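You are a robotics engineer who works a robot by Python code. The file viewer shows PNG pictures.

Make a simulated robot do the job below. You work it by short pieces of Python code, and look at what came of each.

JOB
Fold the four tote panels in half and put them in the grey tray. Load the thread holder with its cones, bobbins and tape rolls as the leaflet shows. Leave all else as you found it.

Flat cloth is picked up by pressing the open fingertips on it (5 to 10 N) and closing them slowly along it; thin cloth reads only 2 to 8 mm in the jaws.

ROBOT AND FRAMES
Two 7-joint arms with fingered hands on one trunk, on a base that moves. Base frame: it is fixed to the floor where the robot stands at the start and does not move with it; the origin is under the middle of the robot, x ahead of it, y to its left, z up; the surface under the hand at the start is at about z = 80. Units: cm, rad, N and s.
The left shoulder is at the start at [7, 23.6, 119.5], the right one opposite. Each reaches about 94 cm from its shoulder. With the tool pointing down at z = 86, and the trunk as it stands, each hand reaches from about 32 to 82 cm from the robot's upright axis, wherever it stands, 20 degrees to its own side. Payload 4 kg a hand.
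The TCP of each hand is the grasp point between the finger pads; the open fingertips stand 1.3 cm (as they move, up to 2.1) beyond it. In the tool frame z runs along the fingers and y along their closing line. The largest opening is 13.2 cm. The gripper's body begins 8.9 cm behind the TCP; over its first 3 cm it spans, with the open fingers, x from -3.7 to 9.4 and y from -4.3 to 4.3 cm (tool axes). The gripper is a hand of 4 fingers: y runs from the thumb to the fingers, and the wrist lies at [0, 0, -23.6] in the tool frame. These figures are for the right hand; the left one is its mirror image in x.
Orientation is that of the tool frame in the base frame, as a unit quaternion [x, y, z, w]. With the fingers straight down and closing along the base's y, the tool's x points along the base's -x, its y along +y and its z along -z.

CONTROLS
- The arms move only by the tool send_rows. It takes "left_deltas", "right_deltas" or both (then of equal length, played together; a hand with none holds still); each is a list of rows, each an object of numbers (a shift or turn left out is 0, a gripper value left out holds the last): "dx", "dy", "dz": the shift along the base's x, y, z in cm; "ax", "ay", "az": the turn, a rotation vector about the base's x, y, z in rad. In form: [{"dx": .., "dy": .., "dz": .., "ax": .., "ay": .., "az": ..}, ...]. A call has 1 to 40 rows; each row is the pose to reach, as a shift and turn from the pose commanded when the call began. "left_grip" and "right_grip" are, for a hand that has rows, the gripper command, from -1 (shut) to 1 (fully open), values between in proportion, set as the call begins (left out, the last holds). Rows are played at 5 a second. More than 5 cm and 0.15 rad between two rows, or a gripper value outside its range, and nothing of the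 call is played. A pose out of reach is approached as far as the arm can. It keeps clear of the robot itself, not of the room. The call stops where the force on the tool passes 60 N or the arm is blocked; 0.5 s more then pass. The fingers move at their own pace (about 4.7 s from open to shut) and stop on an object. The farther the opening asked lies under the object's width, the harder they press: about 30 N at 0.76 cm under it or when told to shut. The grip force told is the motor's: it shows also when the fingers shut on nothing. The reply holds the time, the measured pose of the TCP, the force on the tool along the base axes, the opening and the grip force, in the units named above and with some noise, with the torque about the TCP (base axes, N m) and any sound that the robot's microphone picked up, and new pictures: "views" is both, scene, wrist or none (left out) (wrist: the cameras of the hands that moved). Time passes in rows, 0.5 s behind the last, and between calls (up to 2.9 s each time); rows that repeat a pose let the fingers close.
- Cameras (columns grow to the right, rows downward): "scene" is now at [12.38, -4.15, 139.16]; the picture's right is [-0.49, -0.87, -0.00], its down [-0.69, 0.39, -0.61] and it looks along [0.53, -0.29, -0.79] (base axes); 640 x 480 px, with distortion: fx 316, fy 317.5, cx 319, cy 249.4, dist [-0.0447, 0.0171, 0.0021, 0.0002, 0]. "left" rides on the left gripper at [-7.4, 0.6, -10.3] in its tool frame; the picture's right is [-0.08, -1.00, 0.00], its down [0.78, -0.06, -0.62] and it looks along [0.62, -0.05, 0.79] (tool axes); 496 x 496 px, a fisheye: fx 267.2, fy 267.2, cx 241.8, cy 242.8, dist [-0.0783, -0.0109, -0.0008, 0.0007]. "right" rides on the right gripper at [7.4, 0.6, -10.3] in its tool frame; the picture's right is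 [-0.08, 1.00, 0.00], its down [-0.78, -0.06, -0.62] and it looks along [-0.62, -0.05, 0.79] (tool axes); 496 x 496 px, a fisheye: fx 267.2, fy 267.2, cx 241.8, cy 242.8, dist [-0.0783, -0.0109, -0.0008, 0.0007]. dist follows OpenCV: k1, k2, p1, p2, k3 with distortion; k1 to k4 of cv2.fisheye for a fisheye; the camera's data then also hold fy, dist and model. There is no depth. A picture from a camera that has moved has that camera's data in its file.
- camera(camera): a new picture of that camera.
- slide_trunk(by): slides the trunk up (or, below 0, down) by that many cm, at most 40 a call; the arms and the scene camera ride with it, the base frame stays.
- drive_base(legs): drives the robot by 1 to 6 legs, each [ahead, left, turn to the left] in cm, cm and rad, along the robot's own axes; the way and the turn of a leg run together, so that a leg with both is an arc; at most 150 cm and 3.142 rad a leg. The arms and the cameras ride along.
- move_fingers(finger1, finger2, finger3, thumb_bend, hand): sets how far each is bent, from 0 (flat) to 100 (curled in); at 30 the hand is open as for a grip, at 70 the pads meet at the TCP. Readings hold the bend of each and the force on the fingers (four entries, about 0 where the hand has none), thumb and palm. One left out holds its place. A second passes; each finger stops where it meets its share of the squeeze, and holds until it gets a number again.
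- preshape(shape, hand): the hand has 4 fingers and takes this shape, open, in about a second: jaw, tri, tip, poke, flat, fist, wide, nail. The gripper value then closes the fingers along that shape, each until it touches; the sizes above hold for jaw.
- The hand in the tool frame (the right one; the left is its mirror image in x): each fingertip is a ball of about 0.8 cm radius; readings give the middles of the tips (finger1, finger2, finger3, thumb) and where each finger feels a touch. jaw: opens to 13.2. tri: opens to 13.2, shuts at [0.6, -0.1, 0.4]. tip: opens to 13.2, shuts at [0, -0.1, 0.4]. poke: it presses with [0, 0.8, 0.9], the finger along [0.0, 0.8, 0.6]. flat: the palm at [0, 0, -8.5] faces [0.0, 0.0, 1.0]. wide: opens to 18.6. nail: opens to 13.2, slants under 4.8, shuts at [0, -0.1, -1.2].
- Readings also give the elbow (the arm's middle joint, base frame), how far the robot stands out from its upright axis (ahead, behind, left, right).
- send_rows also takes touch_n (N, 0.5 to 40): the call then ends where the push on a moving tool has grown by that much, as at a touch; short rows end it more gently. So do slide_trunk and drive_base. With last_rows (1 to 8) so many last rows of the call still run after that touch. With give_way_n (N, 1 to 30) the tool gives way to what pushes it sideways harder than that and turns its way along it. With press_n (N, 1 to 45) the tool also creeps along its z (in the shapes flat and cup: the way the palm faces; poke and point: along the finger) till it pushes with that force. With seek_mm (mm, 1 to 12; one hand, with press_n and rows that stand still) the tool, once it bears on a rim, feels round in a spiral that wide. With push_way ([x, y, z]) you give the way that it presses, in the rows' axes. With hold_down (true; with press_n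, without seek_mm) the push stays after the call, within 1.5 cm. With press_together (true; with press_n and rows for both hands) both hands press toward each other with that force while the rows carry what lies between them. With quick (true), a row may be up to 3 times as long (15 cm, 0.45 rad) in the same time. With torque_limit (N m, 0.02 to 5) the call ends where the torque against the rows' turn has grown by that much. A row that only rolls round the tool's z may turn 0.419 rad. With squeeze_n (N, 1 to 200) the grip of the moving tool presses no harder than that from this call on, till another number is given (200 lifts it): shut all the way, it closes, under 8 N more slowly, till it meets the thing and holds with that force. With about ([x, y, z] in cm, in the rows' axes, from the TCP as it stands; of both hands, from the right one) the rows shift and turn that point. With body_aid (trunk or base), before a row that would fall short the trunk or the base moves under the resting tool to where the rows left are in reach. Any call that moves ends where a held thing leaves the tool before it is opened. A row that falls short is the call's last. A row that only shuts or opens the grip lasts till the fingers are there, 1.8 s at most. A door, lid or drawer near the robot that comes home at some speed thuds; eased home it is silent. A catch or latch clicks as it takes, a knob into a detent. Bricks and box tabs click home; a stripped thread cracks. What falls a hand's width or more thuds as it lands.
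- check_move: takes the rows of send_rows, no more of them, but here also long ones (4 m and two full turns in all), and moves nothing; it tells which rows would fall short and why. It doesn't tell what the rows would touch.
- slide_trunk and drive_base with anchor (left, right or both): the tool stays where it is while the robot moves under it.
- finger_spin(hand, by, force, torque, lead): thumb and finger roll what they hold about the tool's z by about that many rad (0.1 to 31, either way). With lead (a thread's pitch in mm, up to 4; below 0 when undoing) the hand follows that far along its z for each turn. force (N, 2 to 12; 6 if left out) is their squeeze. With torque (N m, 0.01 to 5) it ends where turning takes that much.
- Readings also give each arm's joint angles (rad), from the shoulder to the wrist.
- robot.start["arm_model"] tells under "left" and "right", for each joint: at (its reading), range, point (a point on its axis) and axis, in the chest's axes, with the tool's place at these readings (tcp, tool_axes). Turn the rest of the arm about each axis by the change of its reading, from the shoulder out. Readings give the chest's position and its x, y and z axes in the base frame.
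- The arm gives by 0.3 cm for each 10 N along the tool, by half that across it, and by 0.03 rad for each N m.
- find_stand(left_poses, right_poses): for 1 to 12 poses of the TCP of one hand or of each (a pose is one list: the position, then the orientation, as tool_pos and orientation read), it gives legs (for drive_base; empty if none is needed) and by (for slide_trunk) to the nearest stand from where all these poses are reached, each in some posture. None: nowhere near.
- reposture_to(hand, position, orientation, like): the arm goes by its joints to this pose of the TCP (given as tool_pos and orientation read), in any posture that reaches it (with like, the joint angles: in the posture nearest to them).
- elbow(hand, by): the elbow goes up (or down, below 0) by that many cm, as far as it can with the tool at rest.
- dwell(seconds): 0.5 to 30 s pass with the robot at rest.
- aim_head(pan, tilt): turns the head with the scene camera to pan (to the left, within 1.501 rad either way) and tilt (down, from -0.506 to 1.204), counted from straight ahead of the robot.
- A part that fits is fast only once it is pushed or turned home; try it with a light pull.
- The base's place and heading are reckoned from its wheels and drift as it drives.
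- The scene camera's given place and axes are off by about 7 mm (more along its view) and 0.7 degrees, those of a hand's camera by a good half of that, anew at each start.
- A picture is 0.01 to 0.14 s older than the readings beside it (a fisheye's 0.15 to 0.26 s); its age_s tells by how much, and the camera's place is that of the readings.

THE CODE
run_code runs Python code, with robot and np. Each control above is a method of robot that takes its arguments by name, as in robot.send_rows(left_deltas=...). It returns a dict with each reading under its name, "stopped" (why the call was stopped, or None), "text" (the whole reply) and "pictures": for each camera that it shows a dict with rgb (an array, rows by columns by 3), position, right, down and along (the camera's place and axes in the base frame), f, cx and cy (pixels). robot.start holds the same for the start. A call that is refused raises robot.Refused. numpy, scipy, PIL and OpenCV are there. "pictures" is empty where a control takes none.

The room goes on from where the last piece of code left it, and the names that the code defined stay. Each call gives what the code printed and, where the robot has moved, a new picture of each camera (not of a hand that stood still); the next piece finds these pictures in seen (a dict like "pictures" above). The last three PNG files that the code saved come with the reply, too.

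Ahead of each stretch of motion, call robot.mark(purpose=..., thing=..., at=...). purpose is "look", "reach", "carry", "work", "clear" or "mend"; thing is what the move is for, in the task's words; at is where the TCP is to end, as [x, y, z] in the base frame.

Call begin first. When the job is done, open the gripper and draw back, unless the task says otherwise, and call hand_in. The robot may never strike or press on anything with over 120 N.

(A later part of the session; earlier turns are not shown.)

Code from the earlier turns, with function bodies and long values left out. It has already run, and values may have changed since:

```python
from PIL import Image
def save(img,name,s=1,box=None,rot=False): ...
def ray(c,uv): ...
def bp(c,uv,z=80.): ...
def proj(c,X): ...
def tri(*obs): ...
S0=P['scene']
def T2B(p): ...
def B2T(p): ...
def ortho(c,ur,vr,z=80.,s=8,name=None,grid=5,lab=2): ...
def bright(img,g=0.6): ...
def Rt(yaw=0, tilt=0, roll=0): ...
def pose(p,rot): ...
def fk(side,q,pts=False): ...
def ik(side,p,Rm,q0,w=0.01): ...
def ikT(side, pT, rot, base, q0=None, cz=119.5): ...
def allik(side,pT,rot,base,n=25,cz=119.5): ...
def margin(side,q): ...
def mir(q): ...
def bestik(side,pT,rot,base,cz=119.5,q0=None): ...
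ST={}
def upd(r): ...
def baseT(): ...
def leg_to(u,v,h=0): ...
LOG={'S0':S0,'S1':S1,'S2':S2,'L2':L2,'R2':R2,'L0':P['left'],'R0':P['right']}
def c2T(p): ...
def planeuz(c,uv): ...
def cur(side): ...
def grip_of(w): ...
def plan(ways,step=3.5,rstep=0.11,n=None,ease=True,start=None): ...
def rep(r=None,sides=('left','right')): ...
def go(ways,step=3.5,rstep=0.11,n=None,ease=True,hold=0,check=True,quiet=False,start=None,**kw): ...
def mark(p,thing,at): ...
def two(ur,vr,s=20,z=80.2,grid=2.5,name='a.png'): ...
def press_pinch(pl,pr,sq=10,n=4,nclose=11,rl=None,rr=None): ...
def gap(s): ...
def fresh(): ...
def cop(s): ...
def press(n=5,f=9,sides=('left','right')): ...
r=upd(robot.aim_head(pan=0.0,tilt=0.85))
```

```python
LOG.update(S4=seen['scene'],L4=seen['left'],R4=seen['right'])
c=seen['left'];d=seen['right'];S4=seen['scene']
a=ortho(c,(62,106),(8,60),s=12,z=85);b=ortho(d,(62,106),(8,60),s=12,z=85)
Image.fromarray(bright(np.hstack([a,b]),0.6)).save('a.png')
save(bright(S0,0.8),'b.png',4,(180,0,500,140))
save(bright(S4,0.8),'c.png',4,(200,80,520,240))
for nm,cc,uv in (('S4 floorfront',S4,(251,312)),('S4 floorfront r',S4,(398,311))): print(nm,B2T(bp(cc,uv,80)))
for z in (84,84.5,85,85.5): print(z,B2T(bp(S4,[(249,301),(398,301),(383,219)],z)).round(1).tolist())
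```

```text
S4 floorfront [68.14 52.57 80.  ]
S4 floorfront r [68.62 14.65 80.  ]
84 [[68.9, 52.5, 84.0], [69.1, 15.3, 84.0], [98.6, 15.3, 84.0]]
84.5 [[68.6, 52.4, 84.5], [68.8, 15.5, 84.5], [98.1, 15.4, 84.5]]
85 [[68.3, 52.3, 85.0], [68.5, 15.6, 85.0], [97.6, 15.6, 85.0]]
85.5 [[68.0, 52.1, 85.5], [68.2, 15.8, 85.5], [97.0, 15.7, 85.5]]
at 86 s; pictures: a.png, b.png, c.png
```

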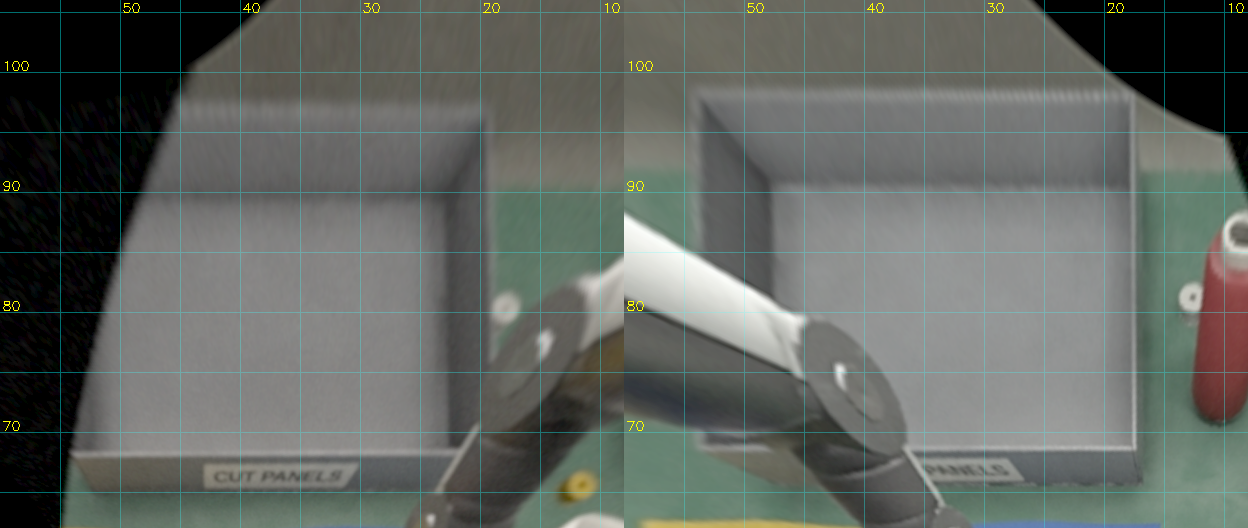

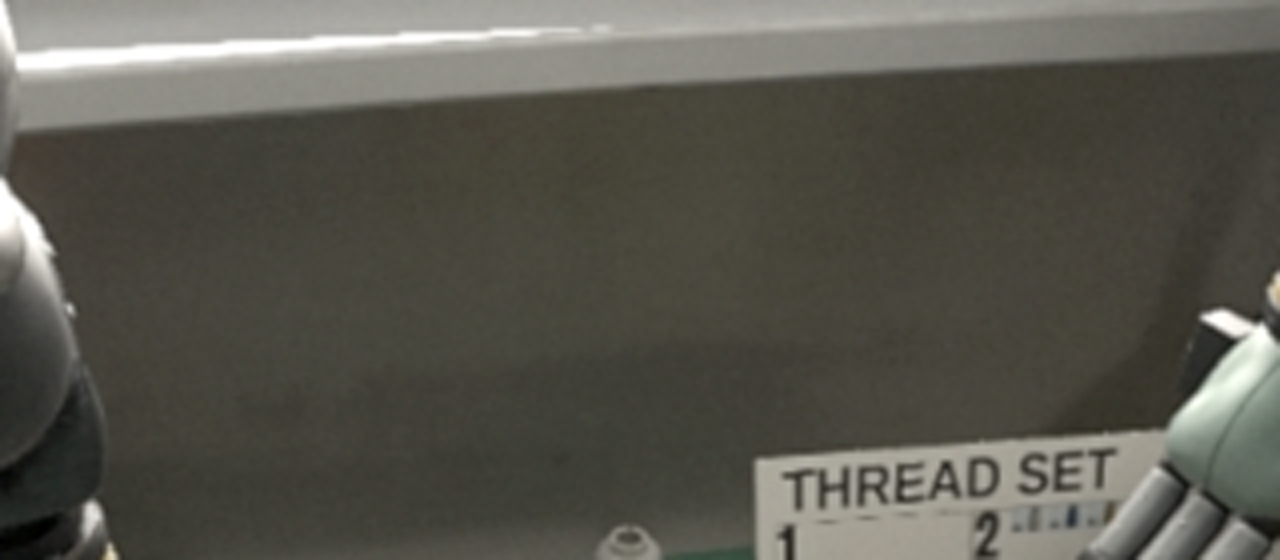

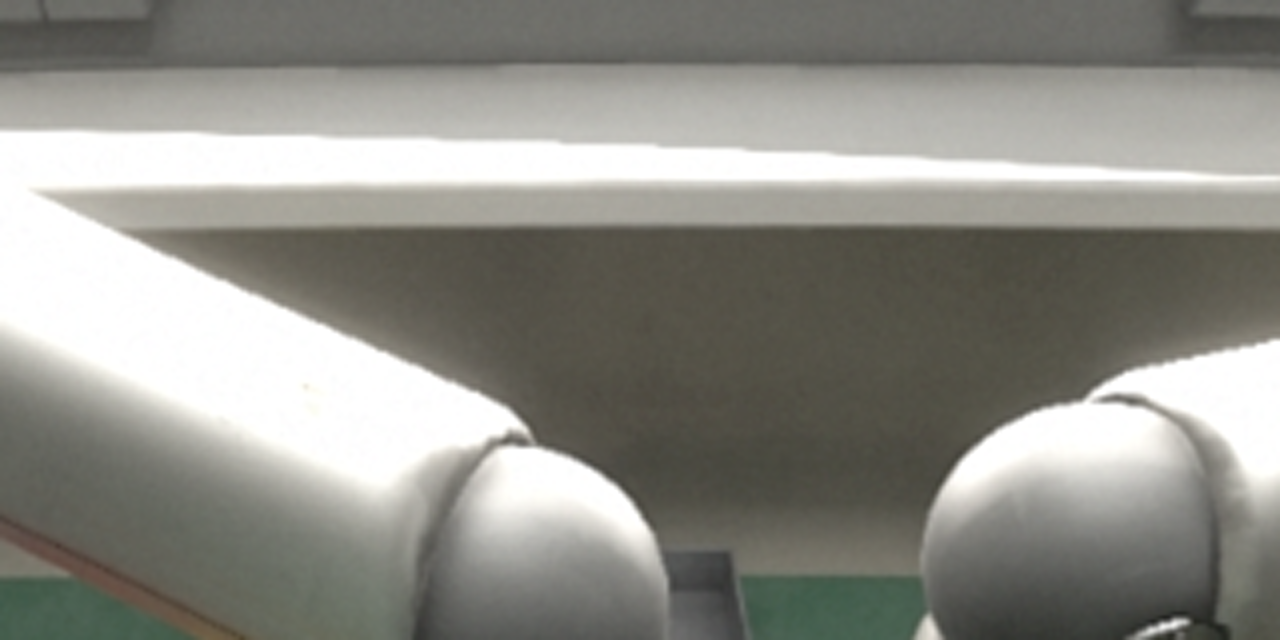

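```python
(p1,d1),(p2,d2)=planeuz(S0,(340,22)),planeuz(S4,(360,137))
t=np.linalg.solve(np.c_[d1,-d2],p2-p1);print('sill lower edge u,z',p1+t[0]*d1)
(p1,d1),(p2,d2)=planeuz(S0,(340,9)),planeuz(S4,(360,126))
t=np.linalg.solve(np.c_[d1,-d2],p2-p1);print('sill upper edge u,z',p1+t[0]*d1)
def both(u,z,tilt,vc=36,half=7.7,dz=0.4,yaw=0):
    return {'left':([u+half*np.sin(yaw),vc+half,z],Rt(np.pi-yaw,tilt)),'right':([u-half*np.sin(yaw),vc-half,z+dz],Rt(np.pi-yaw,tilt))}
def ways(*ws): return {s:[w[s] for w in ws] for s in ('left','right')}
W=ways(both(65,101,0.35,33),both(80,100.5,0.6),both(91,97,0.7))
c=robot.check_move(**plan(W,step=2.5));print(c['text'])
W=ways(both(65,101,0.35,33),both(80,100.5,0.6),both(91,97,0.7),both(86,90,0.7),both(76,83.5,0.7))
c=robot.check_move(**plan(W,step=2.5));print(c['text'])
```

```text
sill lower edge u,z [ 91.34 115.67]
sill upper edge u,z [ 92.1  117.85]
every row is in reach
left fingertips at the last pose, as now bent (base frame): [[101.8, 11.5, 97.1], [100.6, 9.4, 96.6], [100.2, 7.1, 97.1], [101.9, 9.0, 98.1]]
right fingertips at the last pose, as now bent (base frame): [[94.9, -7.3, 97.5], [95.1, -4.9, 96.7], [96.0, -2.8, 97.0], [96.2, -5.3, 98.2]]
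every row is in reach
left fingertips at the last pose, as now bent (base frame): [[87.7, 16.6, 83.6], [86.5, 14.6, 83.1], [86.1, 12.3, 83.6], [87.8, 14.2, 84.6]]
right fingertips at the last pose, as now bent (base frame): [[80.9, -2.1, 84.0], [81.1, 0.2, 83.2], [82.0, 2.4, 83.5], [82.1, -0.2, 84.7]]
at 86 s; pictures: scene
```

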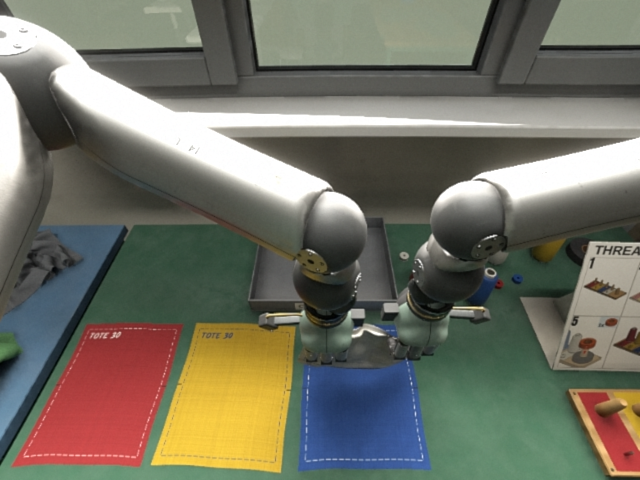

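```python
mark('carry','white tote panel',[79,36,83.5])
W=ways(both(65,100.5,0.35,32.5,7.4),both(81,100,0.6),both(92.5,95.5,0.68))
r=go(W,step=2.6);print(gap('left'),gap('right'))
```

```text
> left joints allow a turn about the tool's z of: [2.618, -6.283]
  > right joints allow a turn about the tool's z of: [6.283, -2.793]
left T [92.53 43.62 95.45] F [-0.71 -0.69  0.7 ] w 0.7 gf 9.6 ff [0.0, 0.0, 0.0, 0.1, 0.1, 0.0] q [ 1.66  0.17 -2.16  1.13 -0.72 -0.27 -0.56]
right T [92.61 28.25 95.81] F [-0.82 -0.94 -0.3 ] w 0.46 gf 10.3 ff [0.0, 0.0, 0.0, 0.0, 0.1, 0.0] q [ 1.65  0.14 -2.12  1.1  -0.76 -0.29 -0.55]
1.99 1.89
at 92 s; pictures: scene, right, left
```

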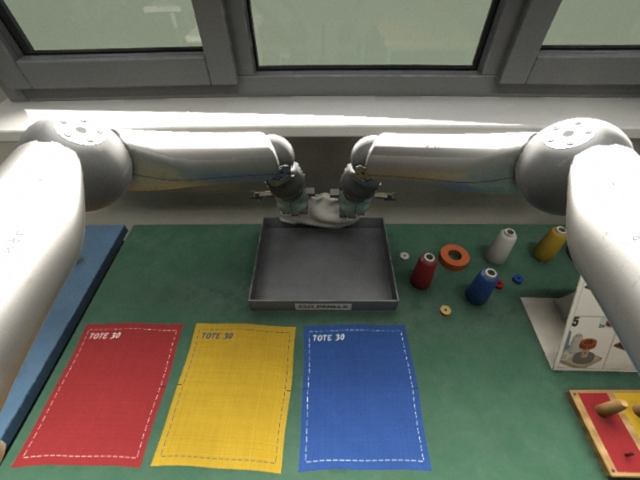

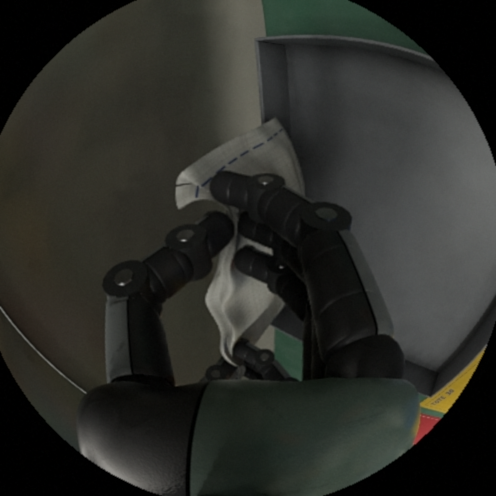

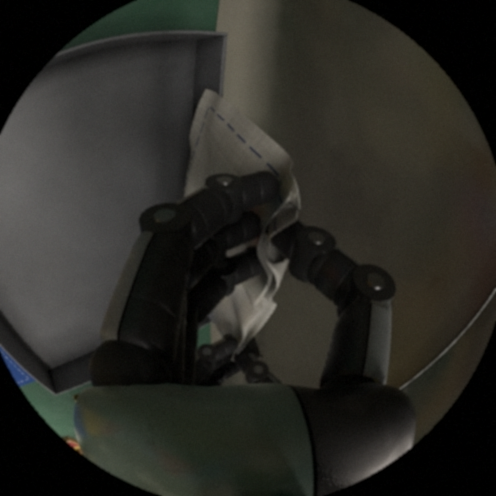

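```python
LOG.update(S5=seen['scene'],L5=seen['left'],R5=seen['right'])
save(bright(seen['scene'],0.6),'a.png',7,(240,160,410,290))
print('right corner',B2T(tri((seen['right'],(276,118)),(seen['scene'],(358,224)))[0]))
print('left corner',B2T(tri((seen['left'],(207,90)),(seen['scene'],(280,221)))[0]))
```

```text
right corner [95.82 24.19 85.83]
left corner [99.95 48.39 81.02]
at 92 s; pictures: a.png
```

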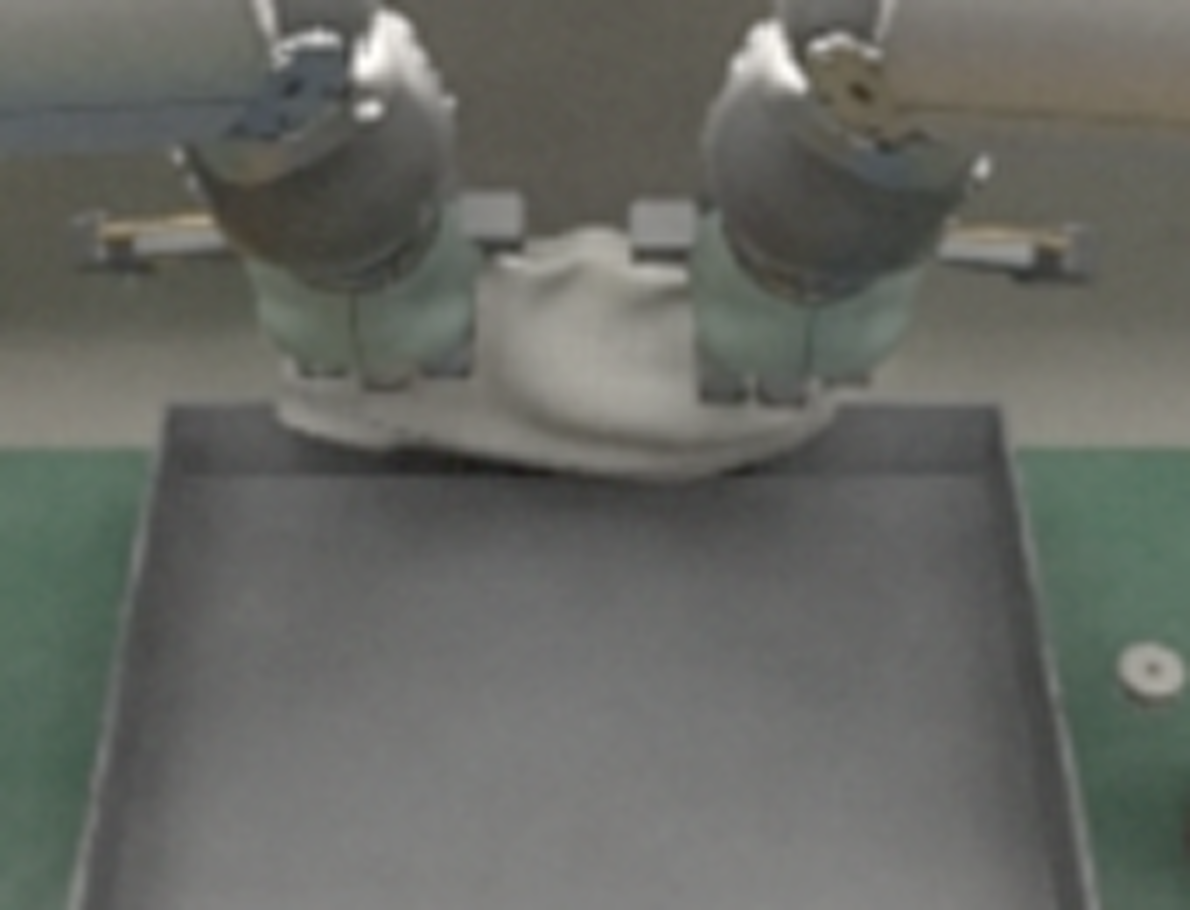

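```python
W=ways(both(90.5,93,0.68,half=7.9),both(86,89.3,0.68,half=8.0),both(81.8,85.6,0.68,half=8.0),both(79,83.4,0.68,half=8.0))
r=go(W,step=1.3);print(gap('left'),gap('right'))
fresh()
save(bright(seen['scene'],0.6),'a.png',7,(240,200,410,320))
```

```text
> left joints allow a turn about the tool's z of: [2.793, -6.109]
  > right joints allow a turn about the tool's z of: [6.109, -2.793]
left T [78.92 43.98 83.42] F [-0.06 -0.98  0.5 ] w 0.7 gf 9.6 ff [0.1, 0.0, 0.1, 0.0, 0.0, 0.0] q [ 1.48  0.3  -2.19  1.52 -0.63 -0.68 -0.47]
right T [79.   27.97 83.9 ] F [-0.93 -0.66 -0.4 ] w 0.46 gf 9.6 ff [0.0, 0.1, 0.0, 0.0, 0.1, 0.1] q [ 1.48  0.26 -2.16  1.49 -0.69 -0.68 -0.43]
1.99 1.89
at 96 s; pictures: scene, right, left, a.png
```

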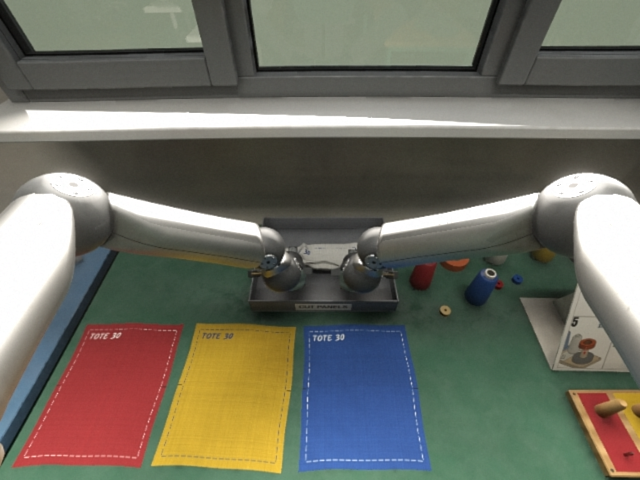

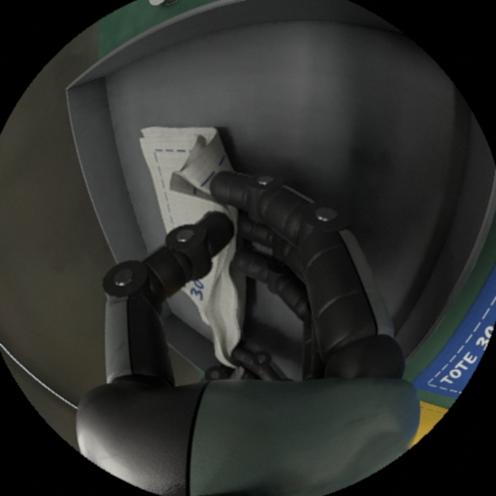

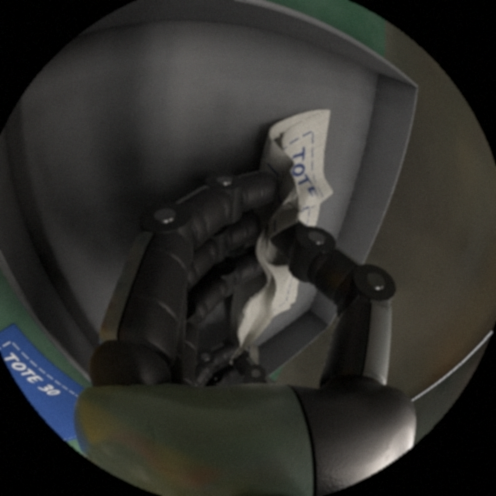

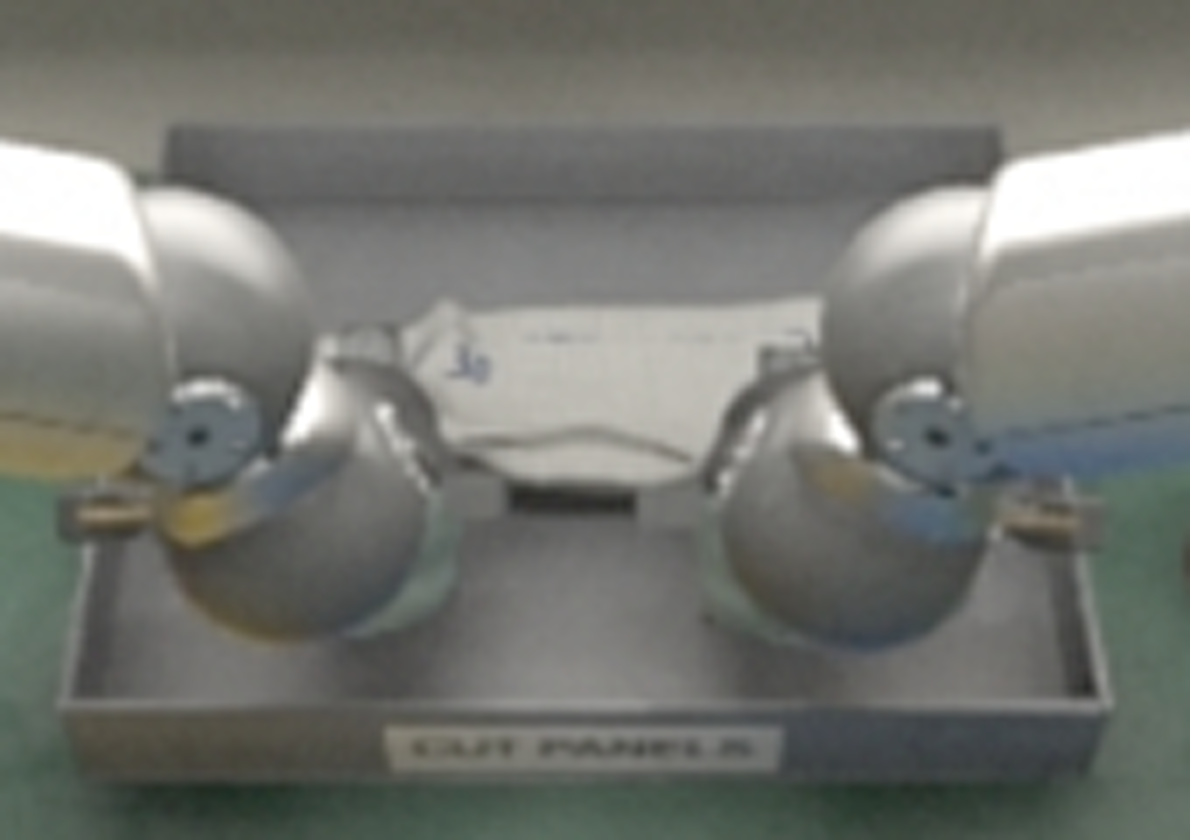

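```python
mark('clear','white tote panel',[72,36,94])
W=ways(both(78.7,83.6,0.66,half=8.0),both(78.2,84.6,0.55,half=8.0))
r=go(W,n=11,ease=False,left_grip=grip_of(7),right_grip=grip_of(7))
fresh();Ra,La=seen['right'],seen['left']
save(bright(Ra,0.6),'a.png',2);save(bright(La,0.6),'b.png',2)
```

```text
> left joints allow a turn about the tool's z of: [2.793, -6.283]
  > right joints allow a turn about the tool's z of: [6.283, -2.967]
left T [78.25 44.06 84.62] F [-0.36 -0.77  0.4 ] w 6.93 gf 0.1 ff [0.1, 0.1, 0.1, 0.0, 0.0, 0.1] q [ 1.51  0.31 -2.12  1.5  -0.76 -0.53 -0.44]
right T [78.14 27.97 85.06] F [-0.41 -0.9  -0.4 ] w 6.99 gf 0.2 ff [0.0, 0.0, 0.0, 0.0, 0.0, 0.0] q [ 1.5   0.27 -2.09  1.48 -0.82 -0.54 -0.4 ]
at 99 s; pictures: scene, right, left, a.png, b.png
```

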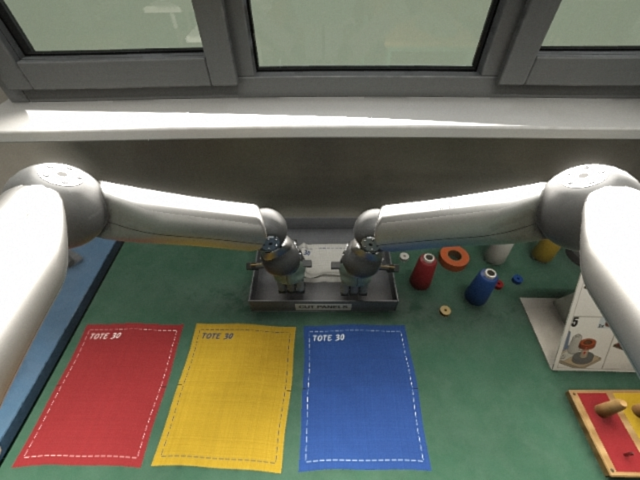

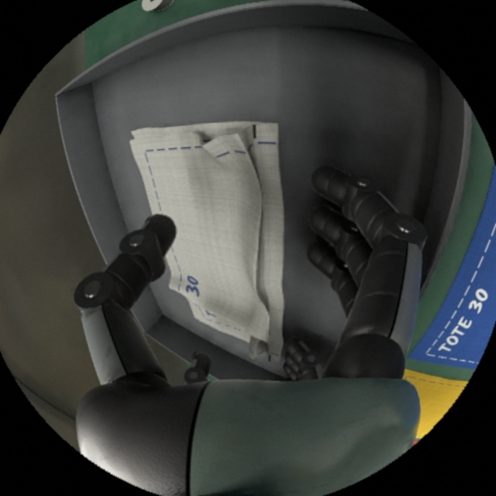

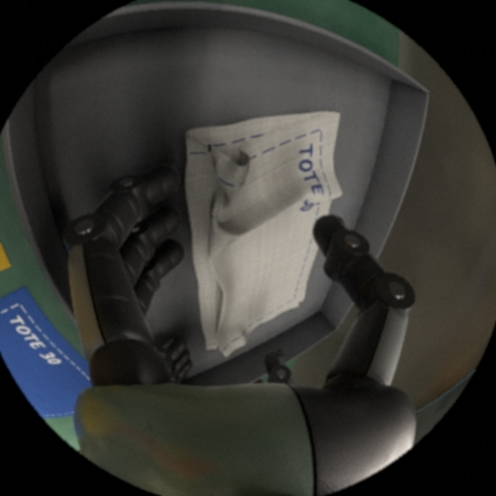

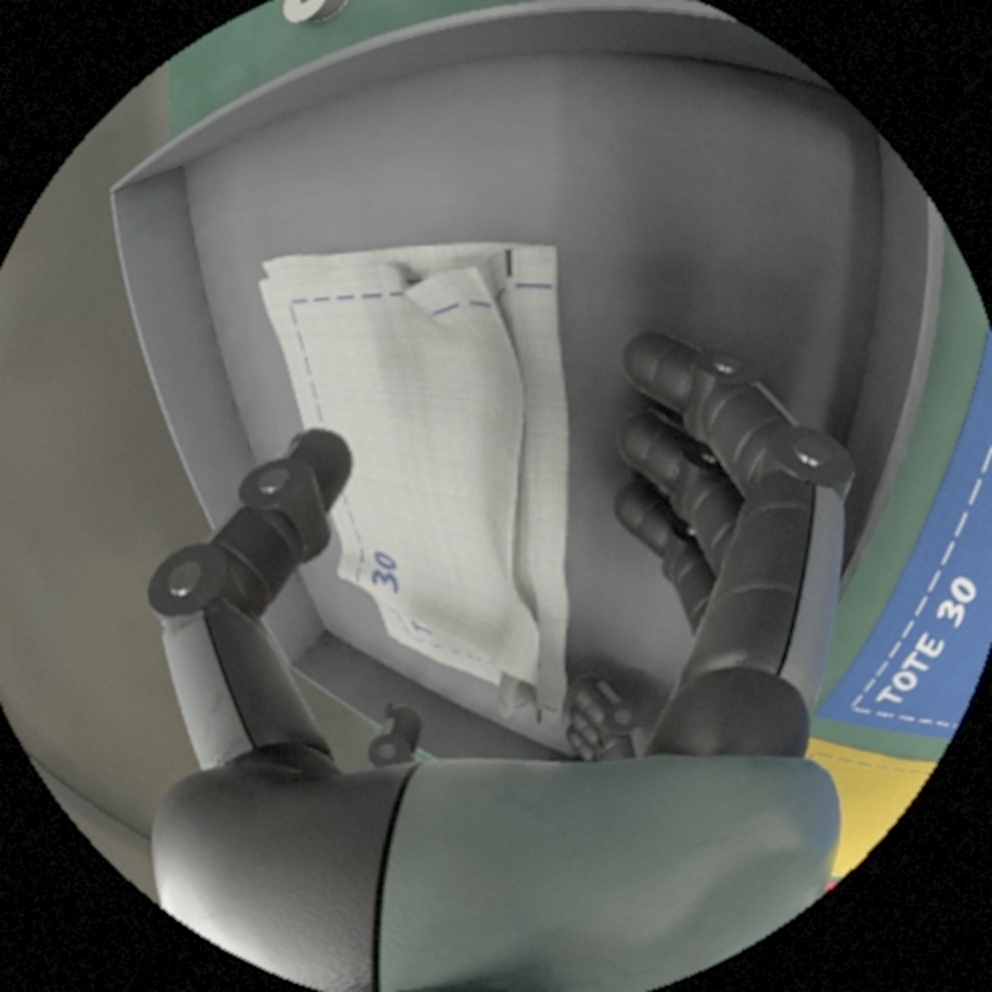

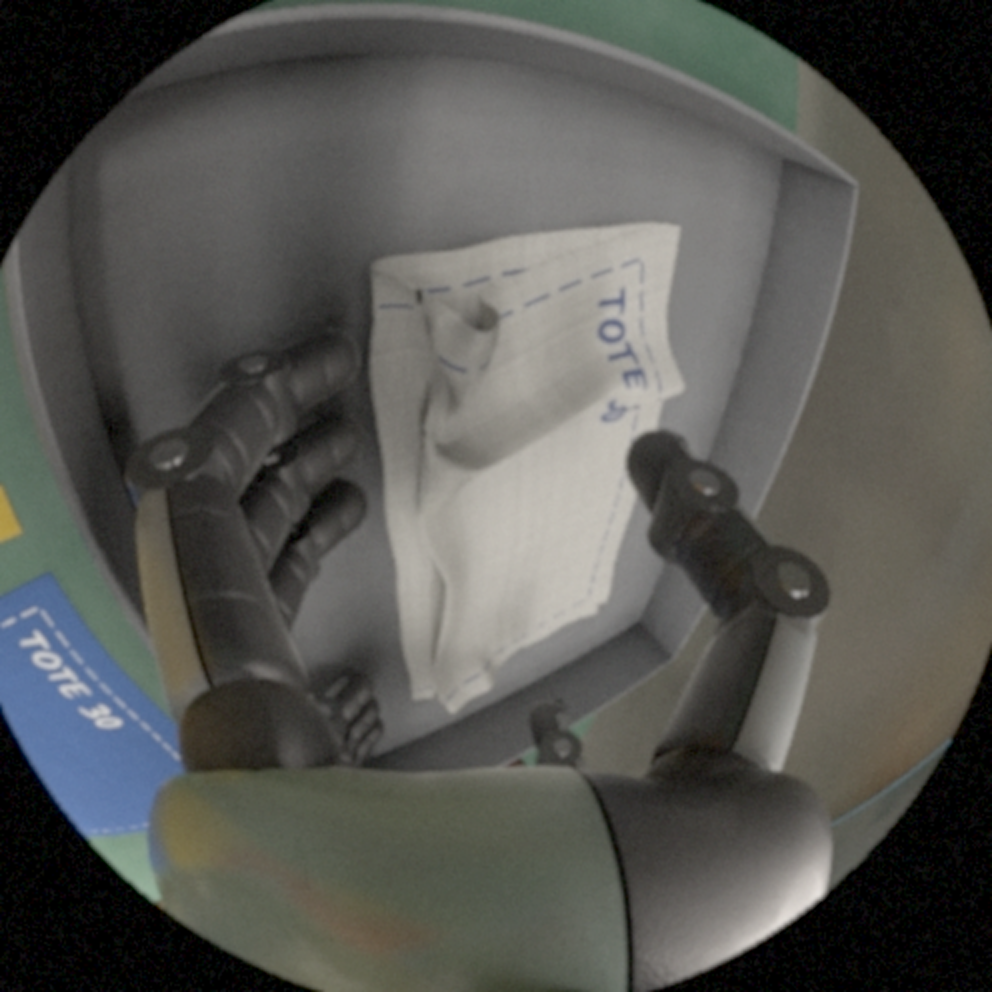

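```python
two((70,98),(19,53),z=80.8)
```

```text
at 99 s; pictures: a.png
```

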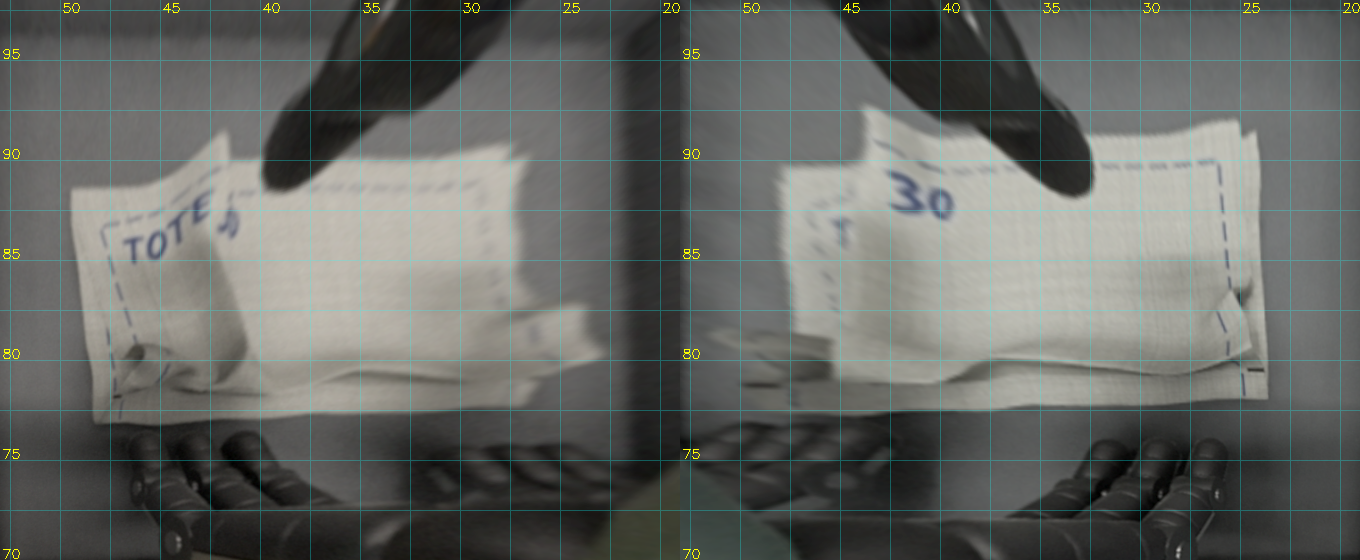

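```python
a=ortho(LOG['L4'],(30,70),(10,50),s=16,z=80);b=ortho(LOG['R4'],(30,70),(10,50),s=16,z=80)
Image.fromarray(bright(np.hstack([a,b]),0.8)).save('a.png')
print('blue left cam',B2T(bp(LOG['L4'],[(95,101),(345,90),(220,91)],80)))
print('blue right cam',B2T(bp(LOG['R4'],[(146,101),(397,99),(275,83)],80)))
print('yellow left cam',B2T(bp(LOG['L4'],[(93,78),(350,83),(218,71)],80)))
```

```text
blue left cam [[35.11 40.23 80.  ]
 [63.85 42.76 80.  ]
 [49.66 40.24 80.  ]]
blue right cam [[64.87 15.82 80.  ]
 [35.21 15.34 80.  ]
 [49.86 15.31 80.  ]]
yellow left cam [[34.73 43.37 80.  ]
 [64.39 43.9  80.  ]
 [49.26 42.64 80.  ]]
at 99 s; pictures: a.png
```

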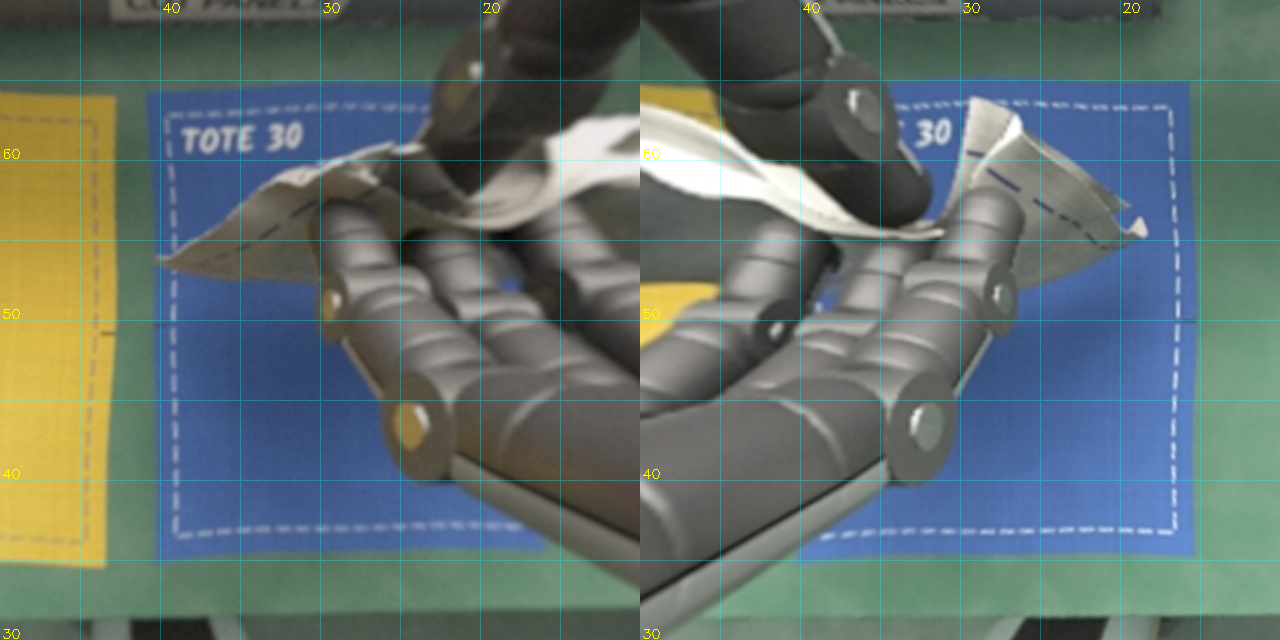

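```python
mark('reach','blue tote panel',[49.8,27.8,81.5])
LT=-0.01
W=ways(both(77.5,90.5,0.48,half=8.1),both(66,92,0.25,32.5,half=8.1),both(52,88,0.03,28.2,half=8.1),
       {'left':([49.7,35.9,81.6],Rt(np.pi,LT)),'right':([49.85,19.65,81.95],Rt(np.pi))})
r=go(W,step=3.0)
r=press(6)
```

```text
> left joints allow a turn about the tool's z of: [3.316, -2.967]
  > right joints allow a turn about the tool's z of: [3.142, -2.967]
left T [49.66 35.93 81.55] F [ 0.07 -0.19  0.4 ] w 6.93 gf 0.0 ff [0.0, 0.0, 0.0, 0.0, 0.1, 0.0] q [ 1.42  0.16 -2.02  1.85 -1.16 -0.27  0.09]
right T [49.88 19.6  81.9 ] F [ 0.01 -0.32 -0.2 ] w 6.99 gf 0.1 ff [0.0, 0.0, 0.1, 0.0, 0.1, 0.0] q [ 1.46  0.58 -2.1   2.07 -1.09 -0.36 -0.14]
left [49.57 35.88 81.15] [-0.56 -0.21  8.  ] cop [0.2  1.54]
right [49.87 19.6  81.58] [-0.6  -0.97 10.8 ] cop [-0.88  1.64]
at 105 s; pictures: scene, right, left
```

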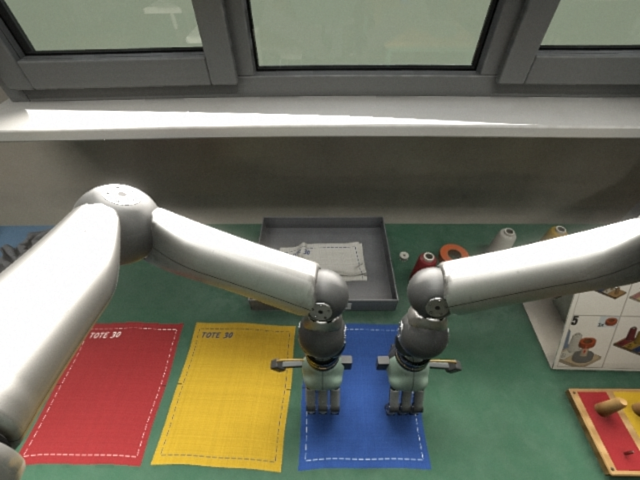

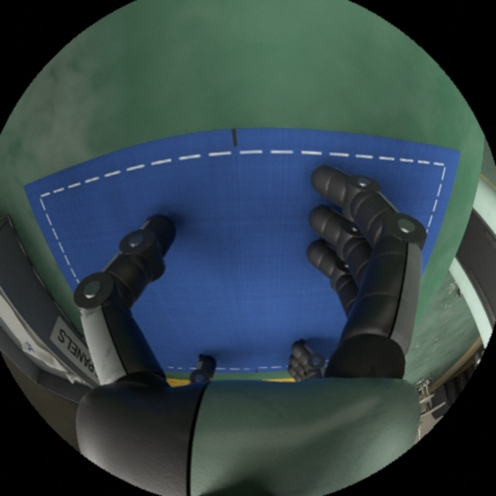

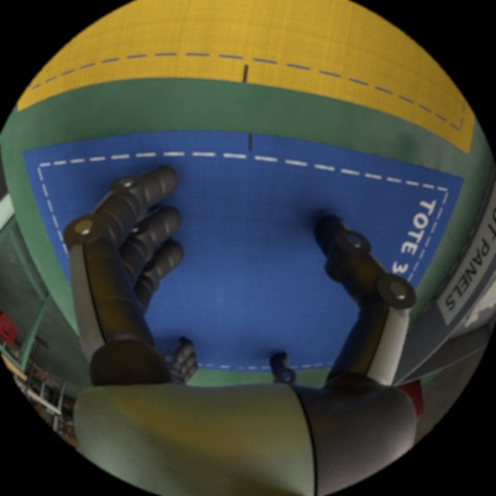

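```python
save(bright(seen['scene'],0.6),'a.png',7,(240,200,410,320))
mark('work','fold blue tote panel',[49.8,27.8,81.4])
def pinch(n=15,sq=10):
    r=upd(robot.send_rows(left_deltas=[{}]*n,right_deltas=[{}]*n,press_n=8,left_grip=-1,right_grip=-1,squeeze_n=sq));rep(r)
    print(ST['left_fingertips'],ST['right_fingertips'],gap('left'),gap('right'));return r
r=pinch()
```

```text
> left joints allow a turn about the tool's z of: [3.316, -2.967]
  > right joints allow a turn about the tool's z of: [3.142, -2.967]
left T [49.42 35.83 81.21] F [-4.08  0.09  9.1 ] w 0.43 gf 9.4 ff [0.0, 0.1, 0.0, 0.0, 0.0, 0.1] q [ 1.41  0.16 -2.02  1.84 -1.15 -0.26  0.08]
right T [49.54 19.66 81.63] F [-5.56 -0.24  8.6 ] w 0.58 gf 9.8 ff [0.1, 0.1, 0.1, 0.0, 0.0, 0.0] q [ 1.45  0.58 -2.1   2.06 -1.08 -0.35 -0.15]
[[-2.34, -0.14, 0.28], [0.0, 0.64, 0.46], [2.25, -0.05, 0.4], [-0.05, -1.4, 0.21]] [[2.29, 0.17, 0.37], [0.01, 0.9, 0.52], [-2.32, 0.01, 0.34], [-0.01, -1.0, 0.0]] 2.06 1.97
at 113 s; pictures: scene, right, left, a.png
```

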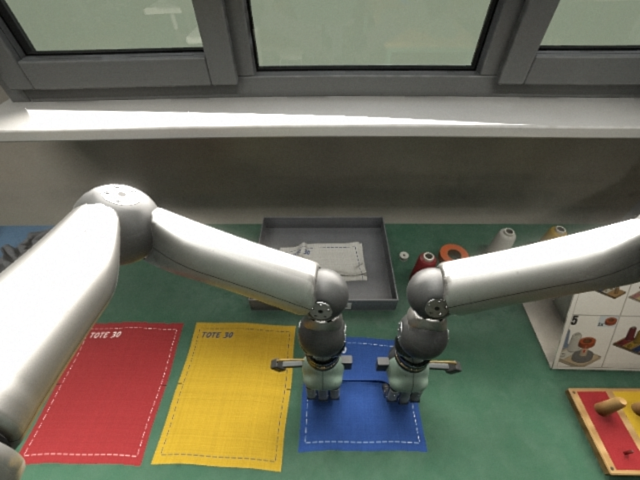

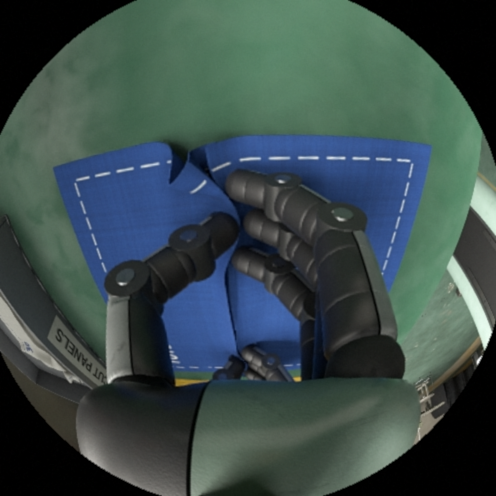

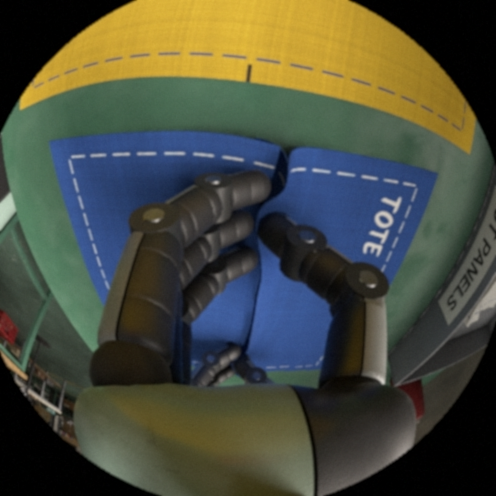

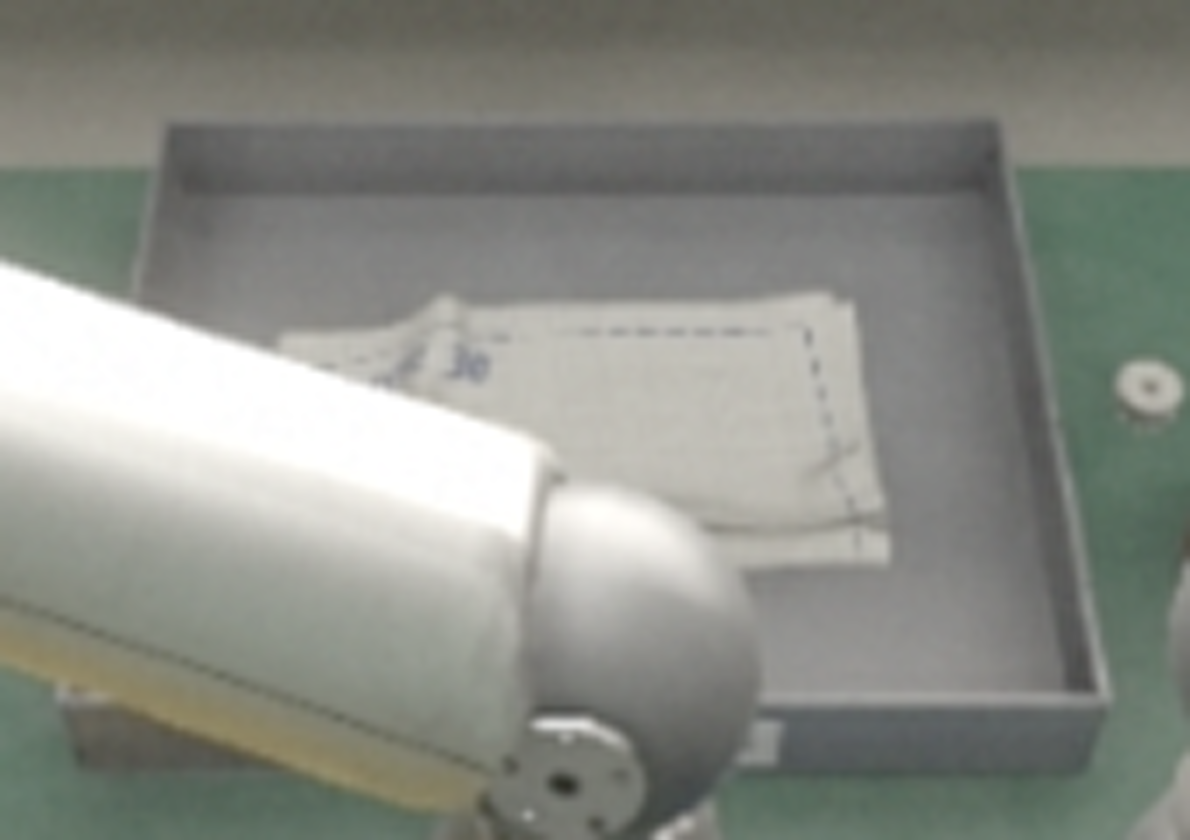

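```python
def lift_carry(thing,zt,ut=90.3,vc=36.3):
    pl,pr=cur('left')[0],cur('right')[0];m=(pl+pr)/2;h=(pl[1]-pr[1])/2-0.25
    yaw=np.arctan2(pl[0]-pr[0],pl[1]-pr[1])
    mark('work','fold '+thing,[m[0]+2,m[1],99])
    W=ways(both(m[0]+0.2,84.5,0,m[1],h,yaw=yaw),both(m[0]+0.6,92,0.02,m[1],h,yaw=yaw),both(m[0]+4,99.5,0.15,m[1]+(vc-m[1])*0.1,h))
    r=go(W,step=1.8,quiet=True)
    if r['stopped']: rep(r);return
    print(gap('left'),gap('right'))
    mark('carry',thing,[79,vc,zt-12])
    W=ways(both(67,101.5,0.38,m[1]+(vc-m[1])*0.65,h),both(80,101,0.6,vc,h),both(ut,zt,0.68,vc,h))
    r=go(W,step=2.8);print(gap('left'),gap('right'));return h
H=lift_carry('blue tote panel',97.5)
fresh();save(bright(seen['scene'],0.6),'a.png',7,(240,160,410,290))
save(bright(seen['right'],0.5),'b.png',2);save(bright(seen['left'],0.5),'c.png',2)
```

```text
1.72 1.7
  > left joints allow a turn about the tool's z of: [2.793, -6.283]
  > right joints allow a turn about the tool's z of: [6.283, -2.793]
left T [90.28 44.06 97.55] F [-0.55 -0.52  1.1 ] w 0.0 gf 9.4 ff [0.0, 0.0, 0.0, 0.0, 0.0, 0.0] q [ 1.74  0.22 -2.18  1.29 -0.75 -0.3  -0.47]
right T [90.23 28.61 97.85] F [-0.73 -0.91 -0.4 ] w 0.0 gf 9.6 ff [0.0, 0.0, 0.0, 0.1, 0.0, 0.0] q [ 1.71  0.18 -2.1   1.24 -0.82 -0.33 -0.48]
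1.68 1.7
at 122 s; pictures: scene, right, left, a.png, b.png, c.png
```

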